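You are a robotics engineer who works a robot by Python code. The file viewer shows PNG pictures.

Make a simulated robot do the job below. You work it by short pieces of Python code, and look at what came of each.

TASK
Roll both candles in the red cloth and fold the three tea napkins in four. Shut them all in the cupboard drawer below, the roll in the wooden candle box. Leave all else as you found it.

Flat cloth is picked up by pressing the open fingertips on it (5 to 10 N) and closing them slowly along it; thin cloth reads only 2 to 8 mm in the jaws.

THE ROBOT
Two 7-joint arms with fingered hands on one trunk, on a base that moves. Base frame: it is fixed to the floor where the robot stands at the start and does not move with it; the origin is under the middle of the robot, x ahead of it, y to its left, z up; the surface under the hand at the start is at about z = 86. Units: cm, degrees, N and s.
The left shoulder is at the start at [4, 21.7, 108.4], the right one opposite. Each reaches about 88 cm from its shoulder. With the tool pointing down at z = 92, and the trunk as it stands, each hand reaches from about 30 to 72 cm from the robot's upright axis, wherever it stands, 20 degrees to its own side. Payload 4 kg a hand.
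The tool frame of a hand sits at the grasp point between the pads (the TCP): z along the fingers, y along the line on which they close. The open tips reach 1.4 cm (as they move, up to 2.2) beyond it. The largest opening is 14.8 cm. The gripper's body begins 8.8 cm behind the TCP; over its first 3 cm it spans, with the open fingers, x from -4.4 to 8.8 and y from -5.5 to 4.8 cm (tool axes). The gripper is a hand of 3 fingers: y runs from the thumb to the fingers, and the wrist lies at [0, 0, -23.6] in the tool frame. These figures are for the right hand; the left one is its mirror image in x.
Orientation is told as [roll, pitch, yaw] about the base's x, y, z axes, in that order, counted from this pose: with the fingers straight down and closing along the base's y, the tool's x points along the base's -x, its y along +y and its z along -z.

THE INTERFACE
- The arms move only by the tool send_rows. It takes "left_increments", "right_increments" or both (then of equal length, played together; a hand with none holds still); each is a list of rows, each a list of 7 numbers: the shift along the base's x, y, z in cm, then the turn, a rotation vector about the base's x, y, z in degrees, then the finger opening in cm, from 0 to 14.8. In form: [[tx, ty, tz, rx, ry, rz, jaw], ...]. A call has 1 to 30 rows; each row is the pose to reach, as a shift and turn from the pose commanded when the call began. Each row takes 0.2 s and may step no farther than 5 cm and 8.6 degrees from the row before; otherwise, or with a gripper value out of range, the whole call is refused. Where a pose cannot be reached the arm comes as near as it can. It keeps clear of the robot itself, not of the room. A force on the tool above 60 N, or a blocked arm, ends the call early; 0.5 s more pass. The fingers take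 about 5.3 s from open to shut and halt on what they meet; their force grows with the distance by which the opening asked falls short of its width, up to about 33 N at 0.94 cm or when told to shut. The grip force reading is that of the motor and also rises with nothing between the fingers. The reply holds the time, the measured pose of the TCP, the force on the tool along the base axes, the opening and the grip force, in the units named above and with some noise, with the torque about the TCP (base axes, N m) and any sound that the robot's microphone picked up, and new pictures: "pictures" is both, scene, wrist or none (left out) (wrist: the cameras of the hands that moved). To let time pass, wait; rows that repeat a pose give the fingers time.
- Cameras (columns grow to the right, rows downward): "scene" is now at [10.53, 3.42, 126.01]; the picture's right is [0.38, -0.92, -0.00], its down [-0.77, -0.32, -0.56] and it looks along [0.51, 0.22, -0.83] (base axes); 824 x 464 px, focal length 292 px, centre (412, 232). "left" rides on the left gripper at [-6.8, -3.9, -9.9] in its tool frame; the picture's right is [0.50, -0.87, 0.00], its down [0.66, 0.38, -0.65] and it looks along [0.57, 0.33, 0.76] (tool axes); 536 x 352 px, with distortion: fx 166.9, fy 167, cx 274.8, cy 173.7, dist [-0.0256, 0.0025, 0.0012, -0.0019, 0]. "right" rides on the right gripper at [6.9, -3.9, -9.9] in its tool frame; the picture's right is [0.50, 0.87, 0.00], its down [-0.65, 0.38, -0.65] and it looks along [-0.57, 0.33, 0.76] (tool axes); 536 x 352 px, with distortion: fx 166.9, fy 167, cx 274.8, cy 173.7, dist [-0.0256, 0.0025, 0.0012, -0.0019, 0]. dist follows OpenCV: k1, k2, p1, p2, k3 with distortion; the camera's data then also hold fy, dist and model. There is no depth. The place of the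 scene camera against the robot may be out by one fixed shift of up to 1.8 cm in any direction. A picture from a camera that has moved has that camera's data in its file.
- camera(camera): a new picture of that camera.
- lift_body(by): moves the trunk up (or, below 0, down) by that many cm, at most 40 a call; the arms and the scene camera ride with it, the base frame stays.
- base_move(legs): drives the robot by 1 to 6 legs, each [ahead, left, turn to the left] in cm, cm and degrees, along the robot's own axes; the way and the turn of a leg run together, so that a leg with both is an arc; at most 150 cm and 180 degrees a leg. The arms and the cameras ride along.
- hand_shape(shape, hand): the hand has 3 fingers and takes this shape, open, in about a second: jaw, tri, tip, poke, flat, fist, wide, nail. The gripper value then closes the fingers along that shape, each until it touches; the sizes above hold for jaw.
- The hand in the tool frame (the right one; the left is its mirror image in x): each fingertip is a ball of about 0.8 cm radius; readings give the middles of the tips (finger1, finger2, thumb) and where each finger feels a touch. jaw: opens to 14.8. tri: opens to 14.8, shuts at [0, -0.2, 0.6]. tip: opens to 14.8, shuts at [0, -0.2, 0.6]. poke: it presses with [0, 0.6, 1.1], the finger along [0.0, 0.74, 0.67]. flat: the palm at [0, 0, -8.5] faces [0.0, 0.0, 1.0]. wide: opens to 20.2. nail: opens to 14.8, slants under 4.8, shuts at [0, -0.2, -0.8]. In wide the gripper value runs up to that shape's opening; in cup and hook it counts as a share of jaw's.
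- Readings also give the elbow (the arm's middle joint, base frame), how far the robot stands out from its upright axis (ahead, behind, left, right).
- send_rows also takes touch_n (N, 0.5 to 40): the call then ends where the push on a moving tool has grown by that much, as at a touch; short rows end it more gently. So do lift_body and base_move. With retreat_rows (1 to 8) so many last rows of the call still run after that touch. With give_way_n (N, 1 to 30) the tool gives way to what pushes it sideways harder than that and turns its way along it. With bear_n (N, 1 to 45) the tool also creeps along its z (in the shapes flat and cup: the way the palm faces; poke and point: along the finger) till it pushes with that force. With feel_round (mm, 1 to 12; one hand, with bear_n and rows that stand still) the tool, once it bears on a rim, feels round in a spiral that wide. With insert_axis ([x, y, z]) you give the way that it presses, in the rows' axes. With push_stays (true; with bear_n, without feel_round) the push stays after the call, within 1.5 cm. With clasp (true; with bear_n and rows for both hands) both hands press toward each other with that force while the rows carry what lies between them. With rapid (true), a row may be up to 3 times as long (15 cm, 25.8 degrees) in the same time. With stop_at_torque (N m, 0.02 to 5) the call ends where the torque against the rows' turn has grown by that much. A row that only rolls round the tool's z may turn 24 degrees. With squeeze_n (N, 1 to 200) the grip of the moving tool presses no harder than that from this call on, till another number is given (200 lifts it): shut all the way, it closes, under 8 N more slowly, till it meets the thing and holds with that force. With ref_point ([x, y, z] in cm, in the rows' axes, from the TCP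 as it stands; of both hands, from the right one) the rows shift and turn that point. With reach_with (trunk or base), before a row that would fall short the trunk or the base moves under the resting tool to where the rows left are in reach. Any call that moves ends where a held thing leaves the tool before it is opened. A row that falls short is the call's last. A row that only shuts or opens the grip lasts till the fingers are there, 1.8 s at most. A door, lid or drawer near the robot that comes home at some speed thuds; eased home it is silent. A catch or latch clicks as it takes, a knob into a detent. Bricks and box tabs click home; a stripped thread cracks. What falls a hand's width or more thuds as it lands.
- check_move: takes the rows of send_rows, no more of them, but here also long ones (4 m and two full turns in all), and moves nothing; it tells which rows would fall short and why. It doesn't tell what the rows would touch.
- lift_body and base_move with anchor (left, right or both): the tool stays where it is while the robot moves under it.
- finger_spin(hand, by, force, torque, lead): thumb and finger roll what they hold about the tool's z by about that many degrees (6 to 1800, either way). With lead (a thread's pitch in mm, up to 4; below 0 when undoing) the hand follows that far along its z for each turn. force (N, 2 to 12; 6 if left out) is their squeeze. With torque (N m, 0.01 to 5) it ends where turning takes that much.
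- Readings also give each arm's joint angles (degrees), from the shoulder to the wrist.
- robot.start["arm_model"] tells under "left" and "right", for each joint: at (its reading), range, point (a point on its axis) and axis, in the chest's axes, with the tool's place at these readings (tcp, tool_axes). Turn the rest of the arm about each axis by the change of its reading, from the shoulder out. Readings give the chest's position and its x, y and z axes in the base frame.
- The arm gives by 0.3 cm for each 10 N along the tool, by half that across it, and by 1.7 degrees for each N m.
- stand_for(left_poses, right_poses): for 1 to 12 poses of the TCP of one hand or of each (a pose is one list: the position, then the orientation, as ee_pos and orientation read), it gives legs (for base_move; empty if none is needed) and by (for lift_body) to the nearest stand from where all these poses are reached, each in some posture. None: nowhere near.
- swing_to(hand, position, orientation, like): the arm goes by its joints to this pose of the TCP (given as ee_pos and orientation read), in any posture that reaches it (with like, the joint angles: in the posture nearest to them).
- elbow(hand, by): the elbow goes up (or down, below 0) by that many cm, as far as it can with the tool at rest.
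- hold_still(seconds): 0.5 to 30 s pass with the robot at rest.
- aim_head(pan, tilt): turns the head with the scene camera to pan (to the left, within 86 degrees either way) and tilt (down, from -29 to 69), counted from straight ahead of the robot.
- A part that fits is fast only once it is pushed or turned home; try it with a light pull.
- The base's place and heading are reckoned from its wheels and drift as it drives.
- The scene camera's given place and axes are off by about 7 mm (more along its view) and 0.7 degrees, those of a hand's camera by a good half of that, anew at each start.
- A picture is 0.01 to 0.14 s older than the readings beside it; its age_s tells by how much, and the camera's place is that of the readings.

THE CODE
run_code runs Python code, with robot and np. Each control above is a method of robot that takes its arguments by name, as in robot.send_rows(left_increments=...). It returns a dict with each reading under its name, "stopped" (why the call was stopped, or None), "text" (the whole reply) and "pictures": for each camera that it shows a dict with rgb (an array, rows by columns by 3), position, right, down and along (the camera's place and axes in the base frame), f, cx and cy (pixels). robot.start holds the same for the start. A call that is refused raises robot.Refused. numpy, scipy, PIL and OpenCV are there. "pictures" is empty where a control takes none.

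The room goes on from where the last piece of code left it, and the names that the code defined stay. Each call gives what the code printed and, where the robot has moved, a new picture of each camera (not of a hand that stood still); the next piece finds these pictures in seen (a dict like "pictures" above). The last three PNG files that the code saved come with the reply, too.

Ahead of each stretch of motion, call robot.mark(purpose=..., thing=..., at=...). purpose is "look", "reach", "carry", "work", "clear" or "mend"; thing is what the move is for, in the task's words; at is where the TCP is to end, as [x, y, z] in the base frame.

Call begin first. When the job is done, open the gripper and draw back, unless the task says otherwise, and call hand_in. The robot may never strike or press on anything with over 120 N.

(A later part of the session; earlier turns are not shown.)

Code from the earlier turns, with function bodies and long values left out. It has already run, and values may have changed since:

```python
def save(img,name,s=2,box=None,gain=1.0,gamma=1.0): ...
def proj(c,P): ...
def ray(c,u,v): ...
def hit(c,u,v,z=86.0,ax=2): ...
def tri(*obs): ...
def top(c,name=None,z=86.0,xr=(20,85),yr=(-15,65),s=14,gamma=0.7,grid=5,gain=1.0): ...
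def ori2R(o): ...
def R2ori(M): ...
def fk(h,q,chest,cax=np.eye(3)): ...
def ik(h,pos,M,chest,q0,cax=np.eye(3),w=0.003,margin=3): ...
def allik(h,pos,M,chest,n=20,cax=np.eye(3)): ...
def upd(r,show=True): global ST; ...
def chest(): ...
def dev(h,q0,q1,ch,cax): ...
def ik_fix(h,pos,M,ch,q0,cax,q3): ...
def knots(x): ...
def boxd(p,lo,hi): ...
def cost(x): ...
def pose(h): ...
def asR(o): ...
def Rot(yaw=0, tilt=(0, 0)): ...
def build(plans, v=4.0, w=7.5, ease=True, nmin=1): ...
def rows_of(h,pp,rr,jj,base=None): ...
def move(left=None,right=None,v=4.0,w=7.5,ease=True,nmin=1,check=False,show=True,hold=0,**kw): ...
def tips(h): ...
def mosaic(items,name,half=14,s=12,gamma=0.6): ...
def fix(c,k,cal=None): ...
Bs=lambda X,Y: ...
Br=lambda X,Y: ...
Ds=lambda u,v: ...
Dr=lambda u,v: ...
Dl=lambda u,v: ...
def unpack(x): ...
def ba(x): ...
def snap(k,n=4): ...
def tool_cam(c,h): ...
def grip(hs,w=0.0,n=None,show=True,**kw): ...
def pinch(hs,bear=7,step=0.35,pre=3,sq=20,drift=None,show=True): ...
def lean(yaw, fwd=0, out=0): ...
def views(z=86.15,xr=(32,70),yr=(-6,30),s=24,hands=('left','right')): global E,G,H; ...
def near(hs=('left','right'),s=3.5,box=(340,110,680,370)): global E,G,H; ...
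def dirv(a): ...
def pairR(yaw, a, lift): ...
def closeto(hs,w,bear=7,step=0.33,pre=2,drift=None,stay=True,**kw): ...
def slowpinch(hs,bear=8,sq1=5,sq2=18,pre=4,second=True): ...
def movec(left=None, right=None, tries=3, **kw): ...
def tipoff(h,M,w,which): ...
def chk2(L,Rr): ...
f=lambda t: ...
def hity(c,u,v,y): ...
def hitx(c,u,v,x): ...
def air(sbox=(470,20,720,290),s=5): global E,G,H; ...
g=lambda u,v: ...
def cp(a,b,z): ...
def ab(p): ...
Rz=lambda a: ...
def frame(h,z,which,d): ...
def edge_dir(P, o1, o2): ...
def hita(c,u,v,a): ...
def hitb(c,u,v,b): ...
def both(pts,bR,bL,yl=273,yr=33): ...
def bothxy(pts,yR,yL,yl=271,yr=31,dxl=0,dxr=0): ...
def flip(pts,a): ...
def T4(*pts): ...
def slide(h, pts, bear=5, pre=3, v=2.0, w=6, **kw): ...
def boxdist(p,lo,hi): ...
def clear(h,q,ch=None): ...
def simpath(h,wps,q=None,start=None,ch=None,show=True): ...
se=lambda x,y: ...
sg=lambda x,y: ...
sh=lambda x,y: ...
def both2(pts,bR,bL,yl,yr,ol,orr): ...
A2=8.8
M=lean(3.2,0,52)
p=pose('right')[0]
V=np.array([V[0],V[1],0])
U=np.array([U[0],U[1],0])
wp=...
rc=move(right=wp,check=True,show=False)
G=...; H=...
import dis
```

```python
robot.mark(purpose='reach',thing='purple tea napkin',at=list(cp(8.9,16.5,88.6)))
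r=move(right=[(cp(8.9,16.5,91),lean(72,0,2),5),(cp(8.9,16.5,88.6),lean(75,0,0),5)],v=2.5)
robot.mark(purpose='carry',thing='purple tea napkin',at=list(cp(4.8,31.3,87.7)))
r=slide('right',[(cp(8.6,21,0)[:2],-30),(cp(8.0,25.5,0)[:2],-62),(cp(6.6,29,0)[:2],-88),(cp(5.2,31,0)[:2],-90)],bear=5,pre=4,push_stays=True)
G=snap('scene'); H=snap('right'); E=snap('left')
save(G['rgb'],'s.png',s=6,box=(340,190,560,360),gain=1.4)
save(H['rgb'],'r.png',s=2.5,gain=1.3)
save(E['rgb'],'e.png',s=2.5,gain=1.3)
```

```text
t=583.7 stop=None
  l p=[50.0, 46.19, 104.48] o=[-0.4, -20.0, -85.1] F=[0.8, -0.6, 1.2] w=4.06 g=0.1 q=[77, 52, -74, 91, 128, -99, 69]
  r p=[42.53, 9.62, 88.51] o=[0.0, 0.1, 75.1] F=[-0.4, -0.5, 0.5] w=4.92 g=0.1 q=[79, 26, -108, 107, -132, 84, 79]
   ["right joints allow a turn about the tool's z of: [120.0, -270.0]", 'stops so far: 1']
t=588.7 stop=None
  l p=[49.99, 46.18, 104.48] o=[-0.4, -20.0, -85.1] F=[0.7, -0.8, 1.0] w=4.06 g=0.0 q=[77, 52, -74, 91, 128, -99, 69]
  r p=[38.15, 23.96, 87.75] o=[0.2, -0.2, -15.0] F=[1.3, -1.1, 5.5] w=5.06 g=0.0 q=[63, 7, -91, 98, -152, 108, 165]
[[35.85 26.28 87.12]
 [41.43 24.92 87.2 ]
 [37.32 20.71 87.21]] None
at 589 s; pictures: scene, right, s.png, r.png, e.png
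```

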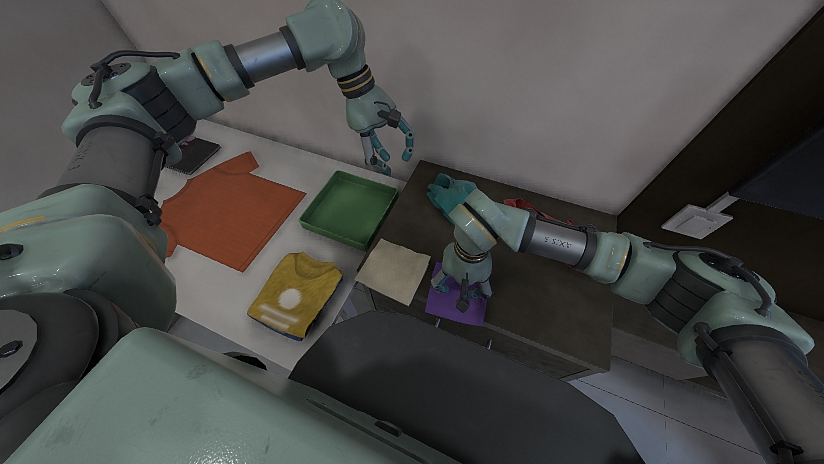

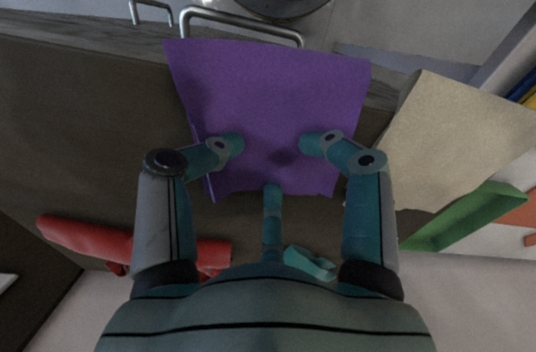

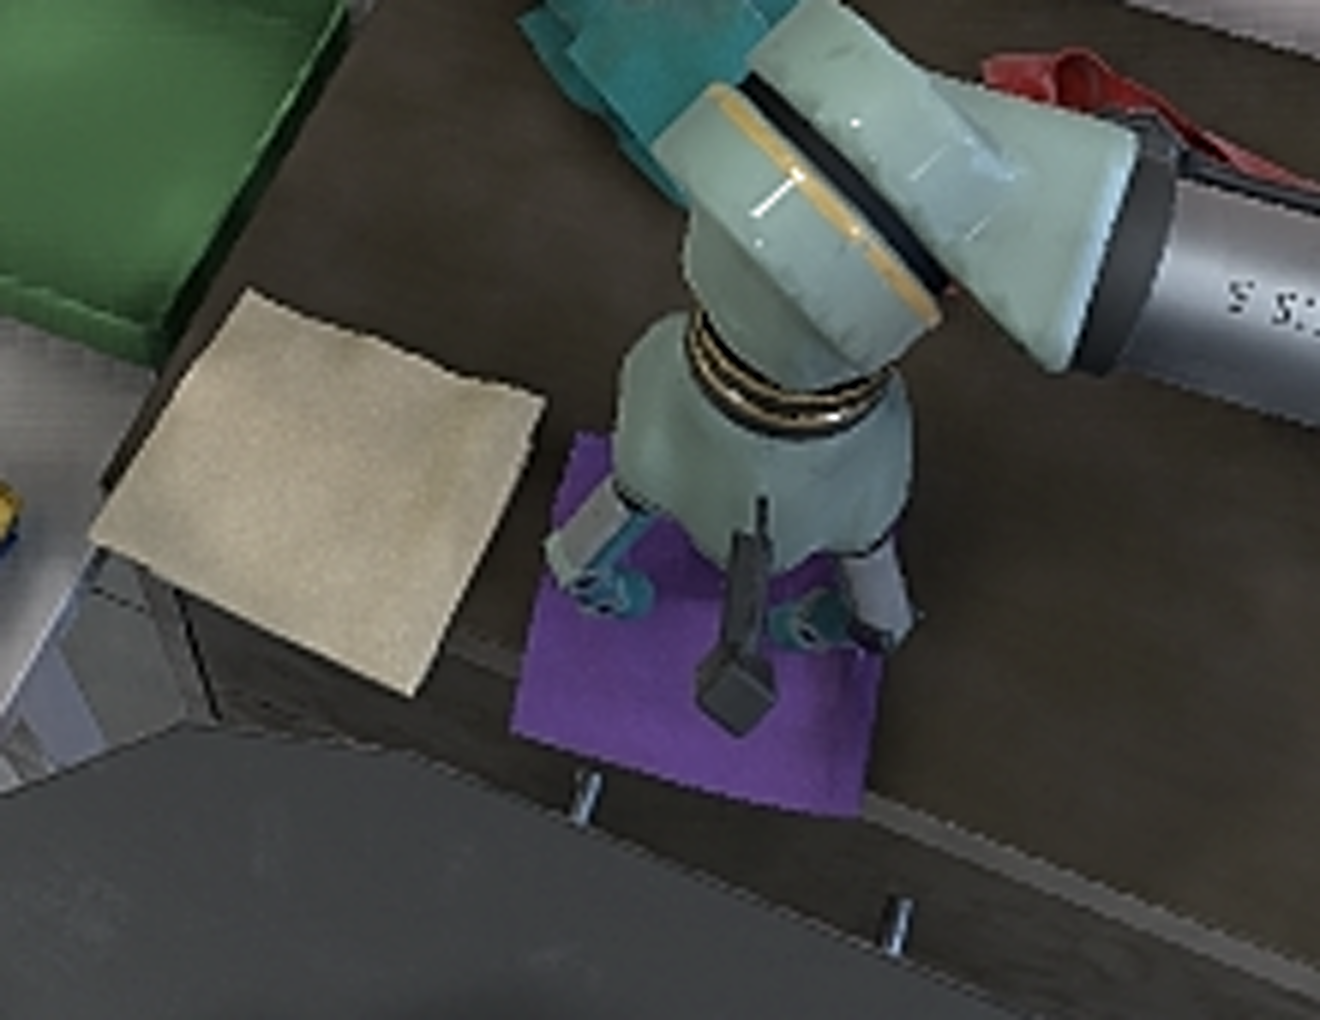

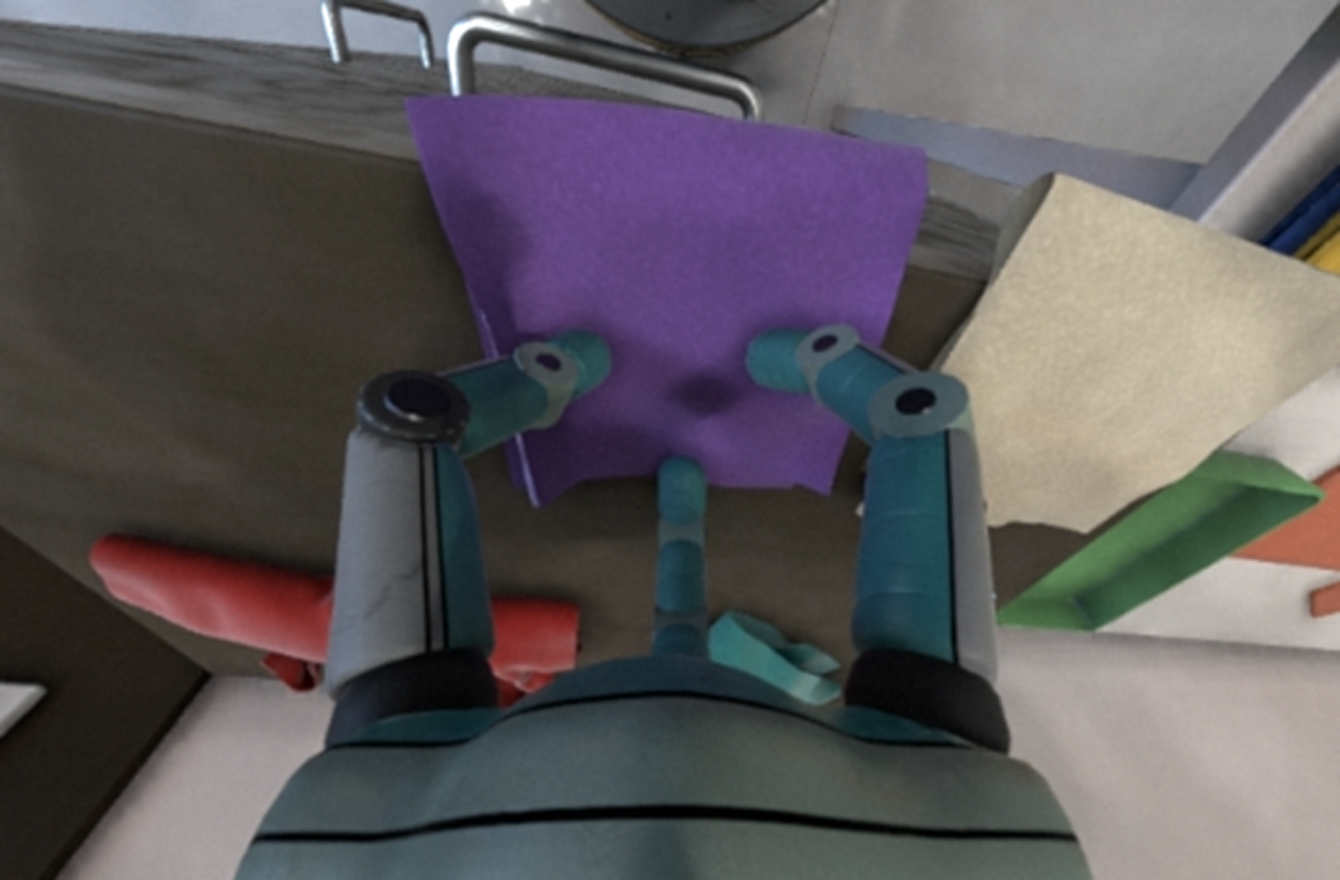

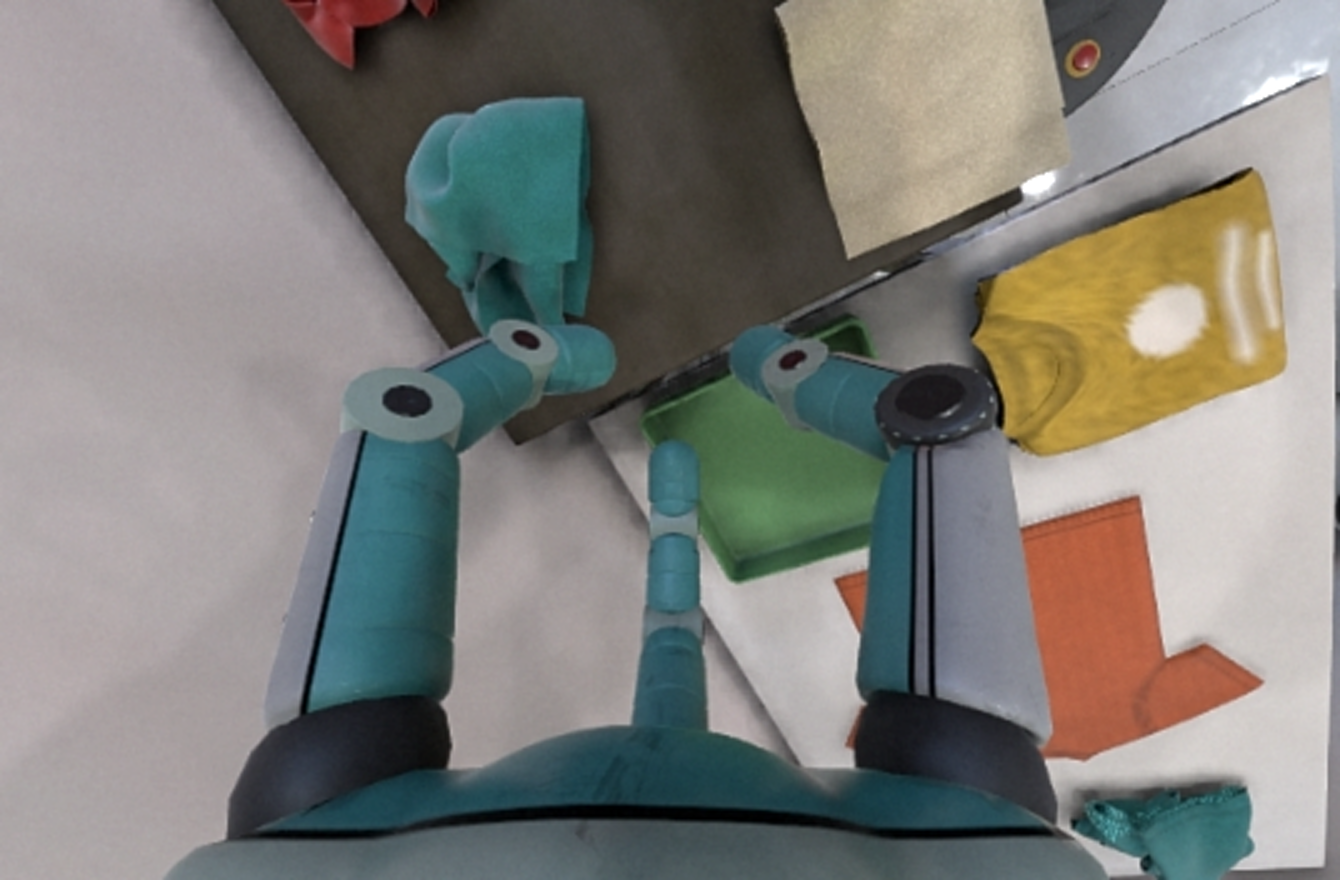

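```python
PL=tri((G,340+512/6,190+730/6),(H,925/2.5,150/2.5)); PR=tri((G,340+862/6,190+818/6),(H,405/2.5,98/2.5))
print(PL,ab(PL[0])); print(PR,ab(PR[0]))
print(ab(hit(H,537/2.5,505/2.5,86.5)),ab(hit(H,830/2.5,492/2.5,86.5)))
B1=tri((G,340+412/6,190+697/6),(H,1055/2.5,174/2.5)); print(B1,ab(B1[0]))
print(ab(hit(G,340+92/6,190+540/6,B1[0][2])))
# handle
print('handle',tri((G,340+900/6,190+902/6),(H,462/2.5,95/2.5)))
save(E['rgb'],'e.png',s=9,box=(150,25,260,150),gain=1.5)
```

```text
(array([29.74, 28.35, 85.41]), array([0.04, 0.04])) [-2.86 35.87 85.41]
(array([31.79, 16.35, 87.07]), array([0.04, 0.04])) [-1.49 23.77 87.07]
[12.12 26.01 86.5 ] [ 8.89 38.12 86.5 ]
(array([29.23, 32.11, 85.41]), array([0.03, 0.03])) [-3.16 39.65 85.41]
[-2.38 53.34 85.41]
handle (array([32.9 , 13.23, 76.61]), array([0.26, 0.26]))
at 589 s; pictures: e.png
```

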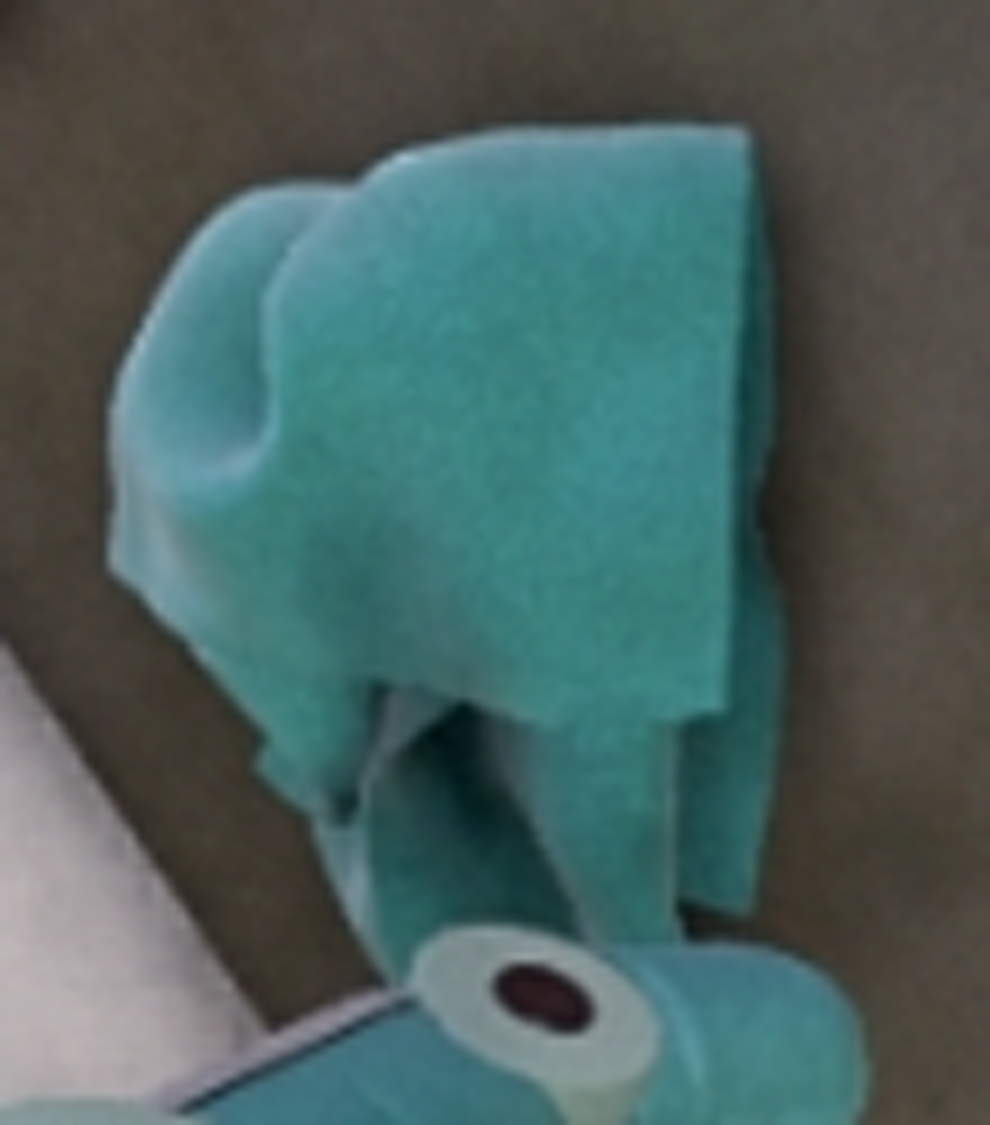

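```python
p=pose('right')[0]
r=slide('right',[((p-0.8*U)[:2],-4)],bear=5,pre=1,v=0.5,push_stays=True)
p,M=pose('right')
wr=[(p+[0,0,3],M,5),(np.array([41,20,97.]),lean(15,5,-5),4.5),(np.array([44,12,102.]),lean(60,10,-18),4)]
simpath('right',wr)
robot.mark(purpose='clear',thing='purple tea napkin',at=[44,12,102])
r=move(right=wr,v=3.5)
G=snap('scene',8); H=snap('right',8); E=snap('left',8)
save(G['rgb'],'s.png',s=14,box=(415,160,495,235),gain=1.6)
save(H['rgb'],'r.png',s=2.5,gain=1.3)
top(G,'t.png',z=86.5,xr=(25,80),yr=(-20,55),s=12)
```

```text
t=590.4 stop=None
  l p=[49.99, 46.21, 104.48] o=[-0.4, -20.0, -85.1] F=[0.7, -0.7, 1.1] w=4.06 g=0.0 q=[77, 52, -74, 91, 128, -99, 69]
  r p=[37.42, 24.01, 87.76] o=[0.1, -0.1, -19.0] F=[1.4, 0.6, 5.0] w=4.97 g=0.1 q=[62, 7, -90, 99, -153, 110, 169]
[[35.29 26.48 87.13]
 [40.63 24.68 87.19]
 [36.37 20.82 87.22]] None
r [37.4 24.  90.8] q [  65.    7.  -89.  102. -152.  113.  169.] err 0.00 elb [ 38.  -4. 114.] wr [ 37.  24. 114.] clear 21.2
r [41. 20. 97.] q [  75.   17.  -90.  111. -143.  105.  140.] err 0.00 elb [ 40. -10. 120.] wr [ 39.  18. 120.] clear 24.0
r [ 44.  12. 102.] q [  81.   39.  -89.  122. -131.   84.   93.] err 0.00 elb [ 36. -23. 125.] wr [ 41.   5. 124.] clear 29.6
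t=593.9 stop=None
  l p=[50.0, 46.17, 104.48] o=[-0.4, -19.9, -85.1] F=[0.5, -0.8, 1.1] w=4.06 g=0.0 q=[77, 52, -74, 91, 128, -99, 69]
  r p=[43.85, 11.88, 101.8] o=[1.2, -20.4, 61.5] F=[-0.8, 1.4, -0.7] w=4.03 g=0.1 q=[80, 39, -89, 123, -131, 84, 93]
   ["right joints allow a turn about the tool's z of: [110.0, -300.0]", 'stops so far: 1']
at 594 s; pictures: scene, right, s.png, r.png, t.png
```

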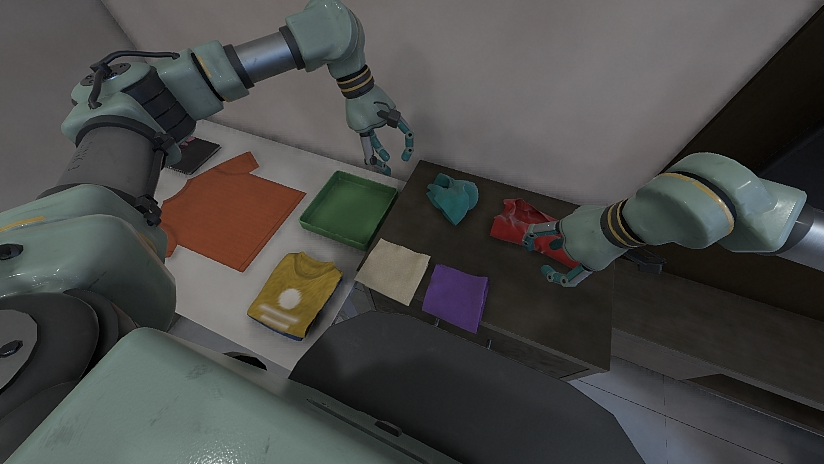

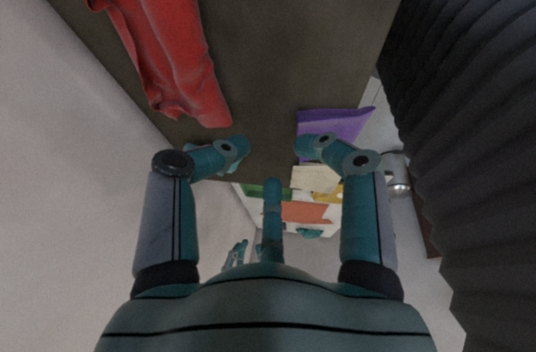

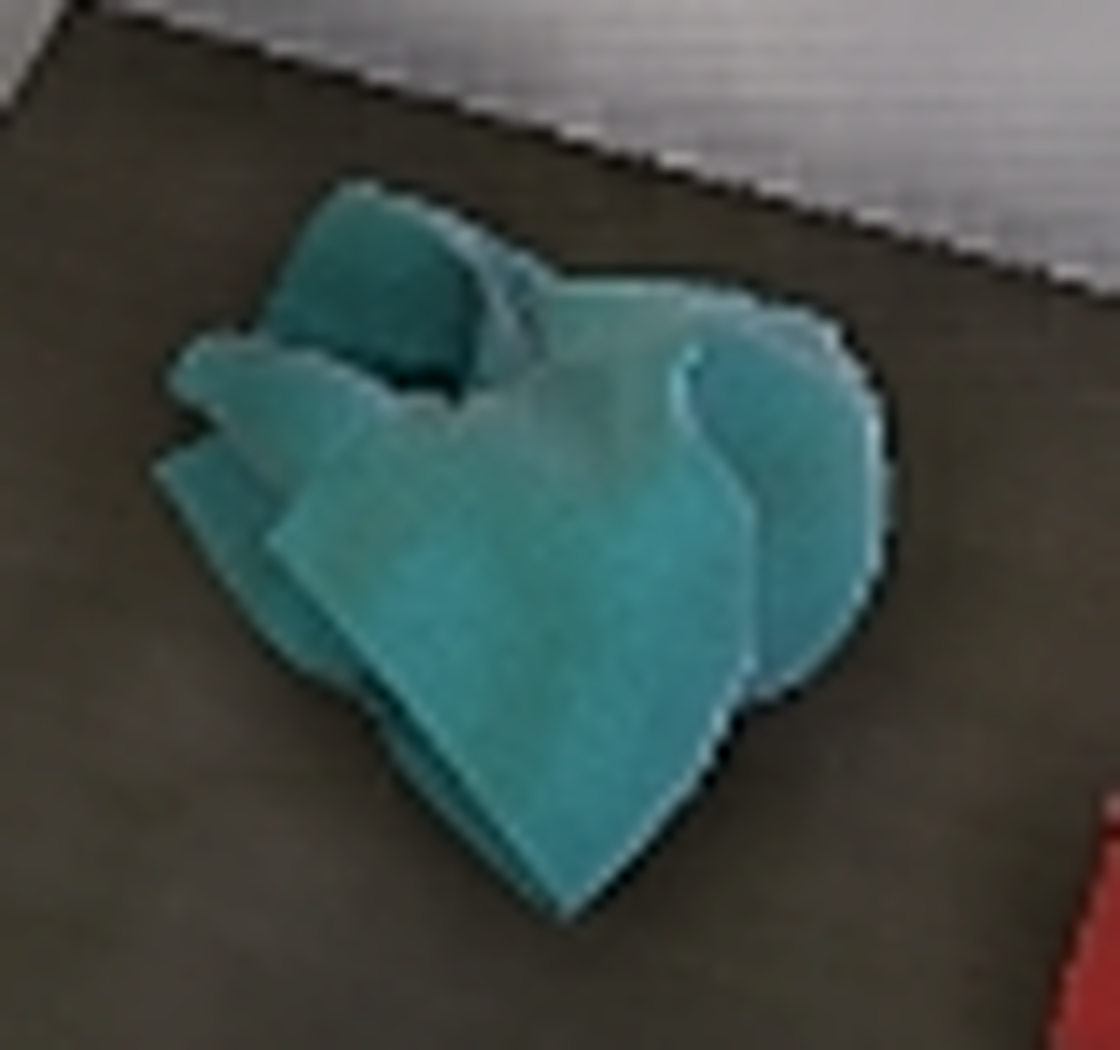

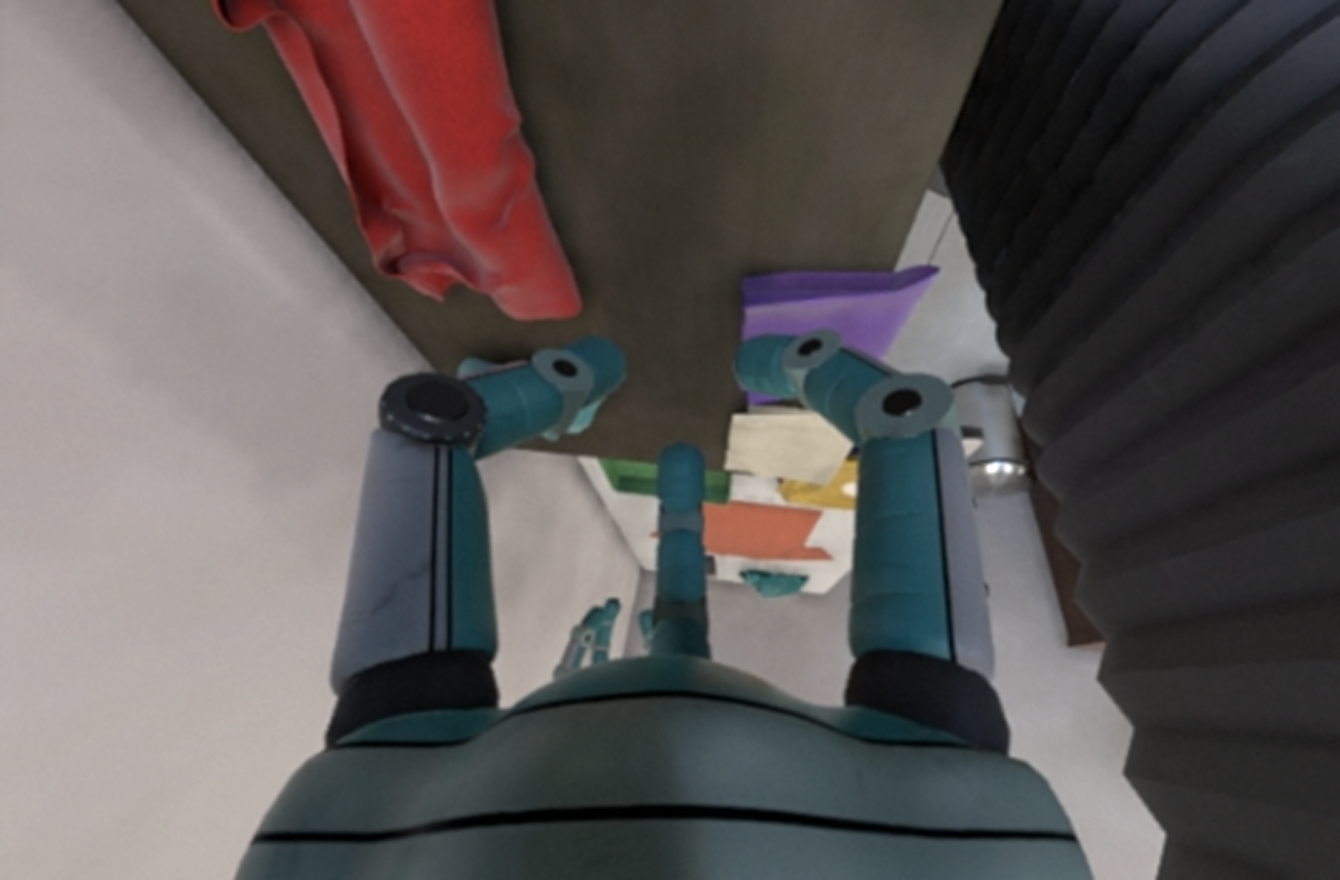

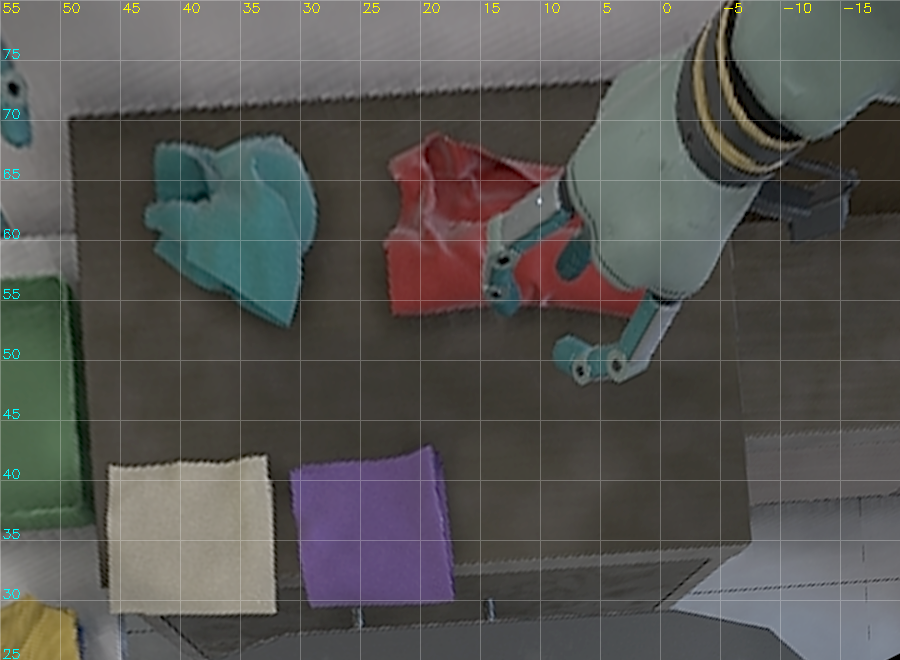

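```python
save(E['rgb'],'e.png',s=9,box=(150,25,260,150),gain=1.5)
def S(u,v): return (G,415+u/14,160+v/14)
def L(u,v): return (E,150+u/9,25+v/9)
T2=tri(S(268,543),L(725,710)); T1=tri(S(567,918),L(750,128)); T3=tri(S(155,470),L(750,915))
print(T2,T1,T3)
print('2nd layer edge where it passes under the top edge', tri(S(292,505),L(680,725)))
print('top layer far edge', tri(S(455,405),L(465,700)))
print(E['position'],G['position'])
```

```text
(array([57.1 , 38.61, 88.32]), array([0.2, 0.2])) (array([52.65, 30.64, 86.95]), array([0.21, 0.21])) (array([59.34, 41.9 , 86.37]), array([0.21, 0.21]))
2nd layer edge where it passes under the top edge (array([57.9 , 38.51, 88.61]), array([0.19, 0.19]))
top layer far edge (array([61.07, 36.59, 89.28]), array([0.27, 0.27]))
[ 46.10082475  43.19678289 116.17745563] [ 10.66385893  21.34937709 147.07989785]
at 594 s; pictures: e.png
```

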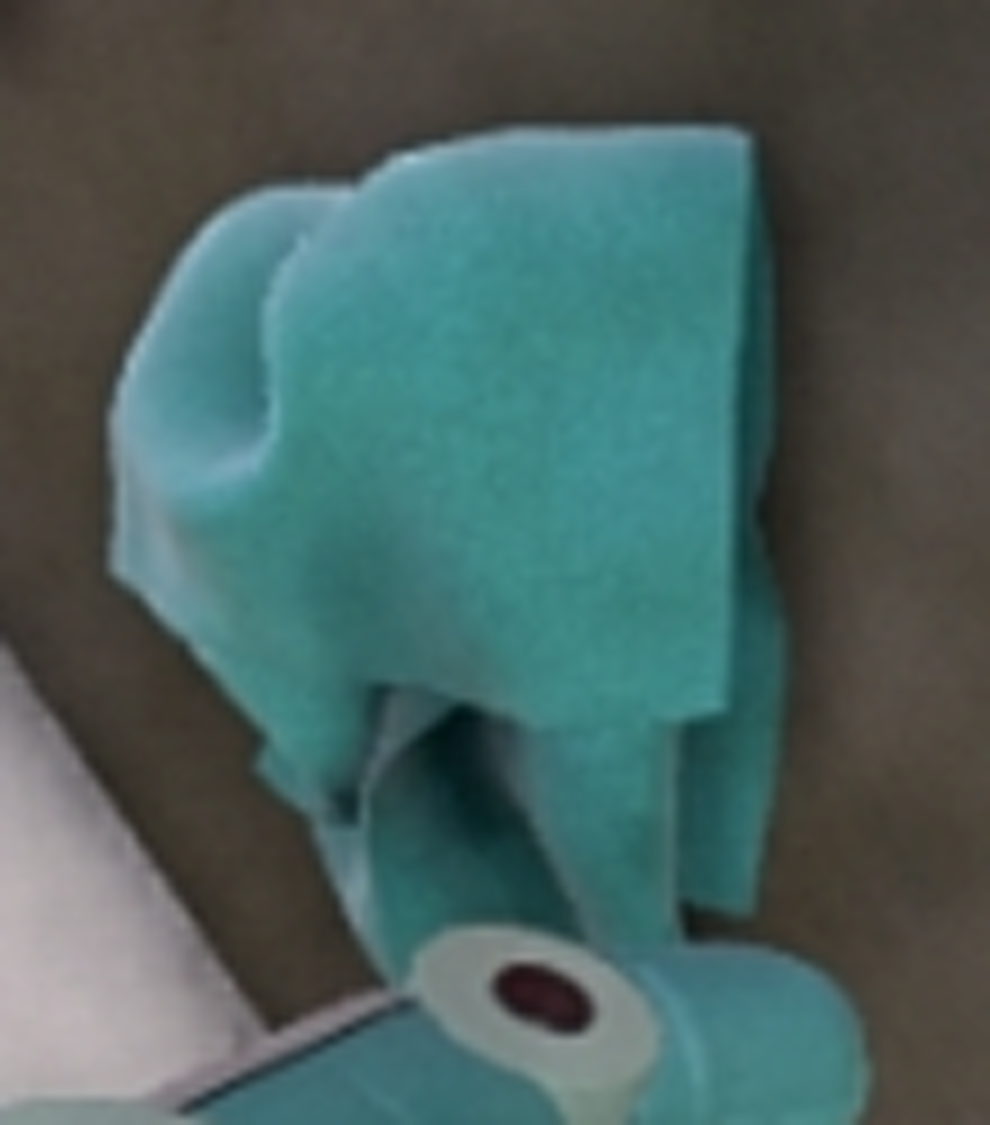

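```python
def d3(a): 
    return np.array([np.cos(np.radians(a)),np.sin(np.radians(a)),0.])
def scoop(h,head,tilt,which):
    z=d3(head)*np.sin(np.radians(tilt))+np.array([0,0,-np.cos(np.radians(tilt))])
    return frame(h,z,which,-d3(head)*np.cos(np.radians(tilt))+np.array([0,0,-np.sin(np.radians(tilt))]))
M=scoop('left',295,42,'th')
wl=[(np.array([53,47,98.]),scoop('left',300,32,'th')@np.eye(3),4),(np.array([55.5,46,92.]),M,4)]
wl=[wl[1]]
simpath('left',wl)
rc=move(left=wl,check=True,show=False); print(rc['text'][:200])
if 'every row' in rc['text']:
    robot.mark(purpose='reach',thing='teal tea napkin (corner)',at=[58,40,89])
    r=move(left=wl,v=2.5)
    G=snap('scene',8); E=snap('left',8)
    save(G['rgb'],'s.png',s=10,box=(385,140,495,235),gain=1.6)
    save(E['rgb'],'e.png',s=5,box=(130,30,390,250),gain=1.4)
```

```text
l [55.5 46.  92. ] q [ 46.  46. -49.  74. 117. -74. -40.] err 0.00 elb [ 21.  64. 112.] wr [ 49.  60. 110.] clear 21.4
12 rows: every row is in reach
left fingertips at the last pose, as now bent (base frame): [[53.9, 43.5, 92.5], [58.2, 45.5, 92.5], [54.8, 47.3, 89.7]]
every row is in reach
left fingertips at the last pose, as now bent (base frame): [[53.9, 43.5, 92.5], [58.2, 45.5, 92.5], [54.8, 47.3, 89.7]]
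t=597.6 stop=None
  l p=[55.54, 45.86, 92.03] o=[41.8, -0.1, -154.7] F=[0.8, -0.7, 2.1] w=4.06 g=0.2 q=[45, 46, -47, 75, 115, -74, -37]
  r p=[43.89, 11.9, 101.78] o=[1.2, -20.3, 61.5] F=[-0.5, 1.5, -0.4] w=4.01 g=0.1 q=[80, 38, -89, 123, -131, 84, 93]
   ["left joints allow a turn about the tool's z of: [140.0, -240.0]", 'stops so far: 1']
at 598 s; pictures: scene, left, s.png, e.png
```

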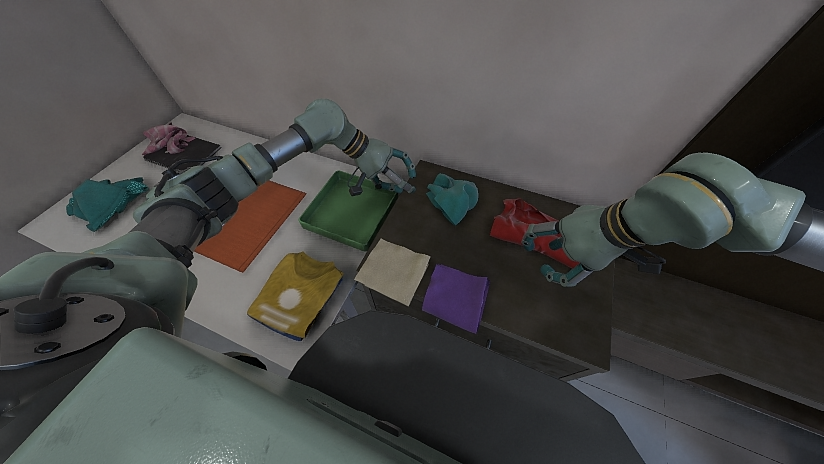

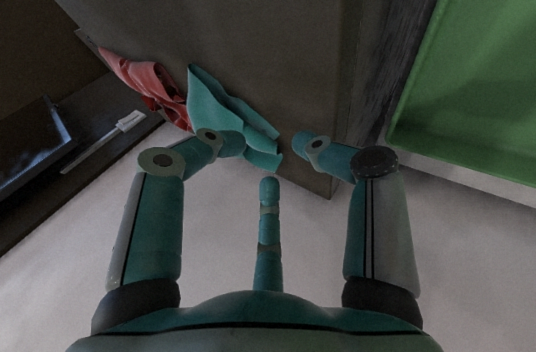

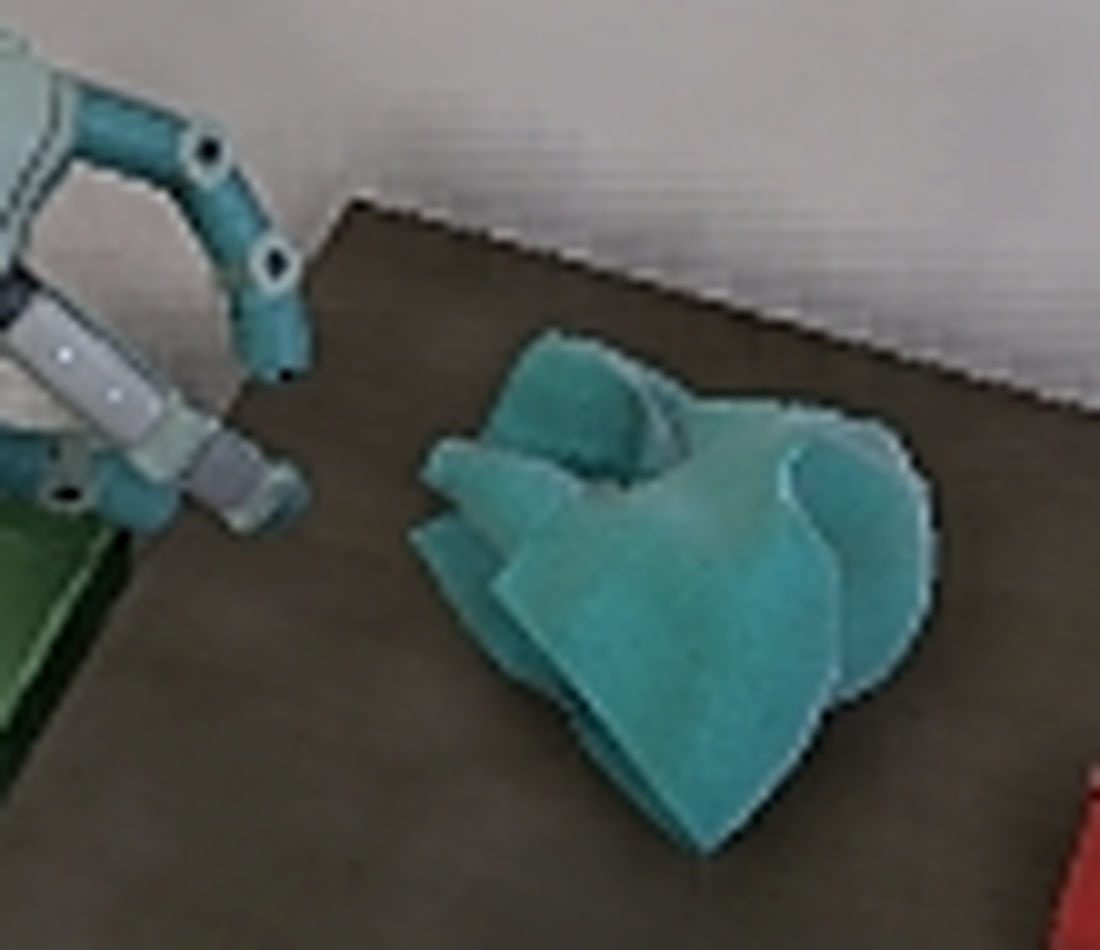

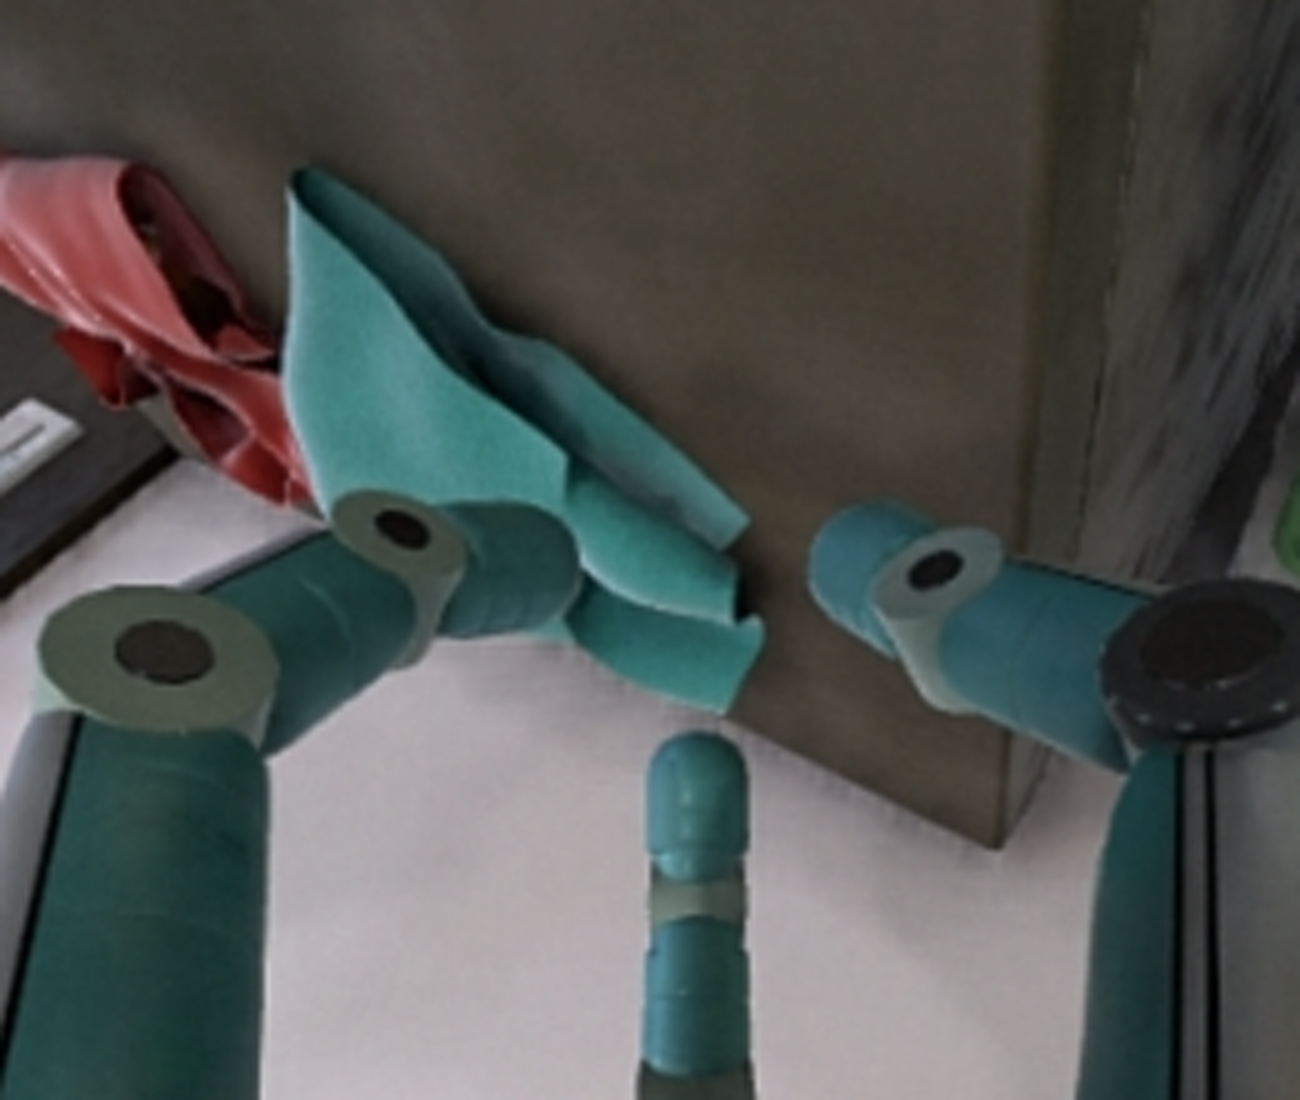

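```python
def S(u,v): return (G,385+u/10,140+v/10)
def L(u,v): return (E,130+u/5,30+v/5)
T2=tri(S(492,585),L(568,458)); T1=tri(S(707,853),L(293,180)); T3=tri(S(411,535),L(749,521))
print(T2,T1,T3)
# edge points: best epipolar match along the scene's straight edge
for l in [(520,420),(480,390),(440,355),(400,303),(350,250)]:
    best=min([(tri(S(492+t*215,585+t*268),L(*l))[1][0],t) for t in np.linspace(0,1,101)])
    t=best[1]; print(l,round(t,2),tri(S(492+t*215,585+t*268),L(*l)))
save(E['rgb'],'e.png',s=10,box=(180,55,300,180),gain=2.0,gamma=0.8)
```

```text
(array([57.19, 38.8 , 88.04]), array([0.05, 0.05])) (array([52.77, 30.78, 86.71]), array([0.02, 0.02])) (array([59.33, 42.08, 86.2 ]), array([0.01, 0.01]))
(520, 420) 0.14 (array([56.47, 37.61, 88.02]), array([0., 0.]))
(480, 390) 0.24 (array([55.86, 36.74, 88.09]), array([0.01, 0.01]))
(440, 355) 0.35 (array([55.23, 35.8 , 88.09]), array([0., 0.]))
(400, 303) 0.53 (array([54.57, 34.4 , 87.64]), array([0.01, 0.01]))
(350, 250) 0.72 (array([53.76, 32.91, 87.36]), array([0.01, 0.01]))
at 598 s; pictures: e.png
```

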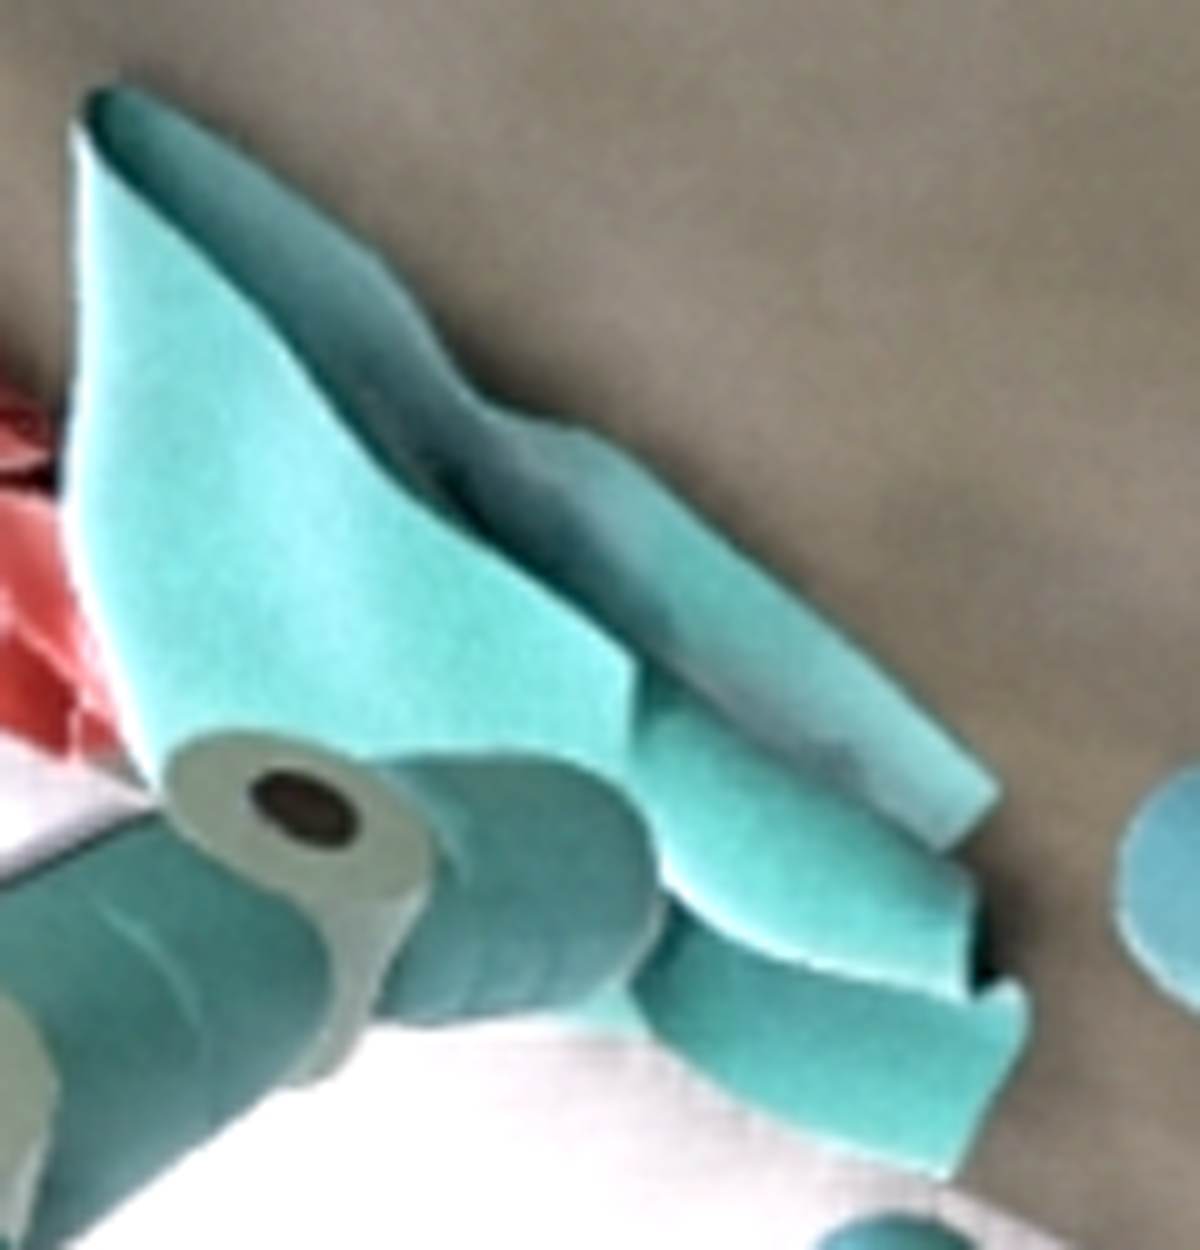

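```python
TC=np.array([57.19,38.8,0]); e_=d3(241); n_=d3(331)
def thw(s,d,z,M,w):
    tip=TC+s*e_+d*n_+[0,0,z]
    return (tip-M@np.array([0,-(w/2+0.8),0.6]),M,w)
M=scoop('left',300,39,'th')
wl=[thw(1.5,-3.2,88.6,M,5.5),thw(2.0,-1.3,87.4,M,5.5)]
wl2=[thw(2.0,0.3,87.4,M,5.5)]
simpath('left',wl+wl2)
r=move(left=wl,v=2.0)
print(tips('left'))
E=snap('left',6); save(E['rgb'],'e0.png',s=6,box=(180,70,380,240),gain=1.6)
r=move(left=wl2,v=0.5)
G=snap('scene',8); E=snap('left',8)
save(G['rgb'],'s.png',s=10,box=(385,140,495,235),gain=1.6)
save(E['rgb'],'e.png',s=6,box=(180,70,380,240),gain=1.6)
```

```text
l [54.9 37.  91.3] q [ 45.  41. -53.  88.  97. -69. -15.] err 0.00 elb [ 22.  62. 110.] wr [ 47.  50. 110.] clear 19.2
l [56.3 35.6 90.1] q [ 45.  38. -53.  84.  96. -68. -17.] err 0.00 elb [ 24.  60. 110.] wr [ 49.  48. 108.] clear 18.0
l [57.7 34.8 90.1] q [ 47.  35. -53.  80.  96. -69. -18.] err 0.00 elb [ 25.  59. 110.] wr [ 50.  48. 108.] clear 18.0
t=599.8 stop=None
  l p=[56.25, 35.58, 90.1] o=[39.0, 0.1, -150.2] F=[0.4, -0.5, 2.2] w=5.57 g=0.0 q=[45, 38, -54, 85, 95, -67, -16]
  r p=[43.88, 11.87, 101.78] o=[1.2, -20.3, 61.5] F=[-0.6, 1.5, -0.3] w=4.01 g=0.0 q=[80, 38, -89, 123, -131, 84, 93]
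   ["left joints allow a turn about the tool's z of: [150.0, -190.0]", 'stops so far: 1']
[[54.47 32.53 90.74]
 [59.87 35.54 90.78]
 [55.08 37.71 87.33]]
t=601.4 stop=None
  l p=[57.65, 34.81, 90.13] o=[38.9, 0.0, -150.2] F=[0.0, -0.9, 2.0] w=5.57 g=0.0 q=[47, 36, -54, 81, 95, -68, -16]
  r p=[43.89, 11.86, 101.78] o=[1.2, -20.3, 61.5] F=[-0.6, 1.5, -0.5] w=4.01 g=0.1 q=[80, 39, -89, 123, -131, 84, 93]
   ["left joints allow a turn about the tool's z of: [150.0, -190.0]", 'stops so far: 1']
at 601 s; pictures: scene, left, e0.png, s.png, e.png
```

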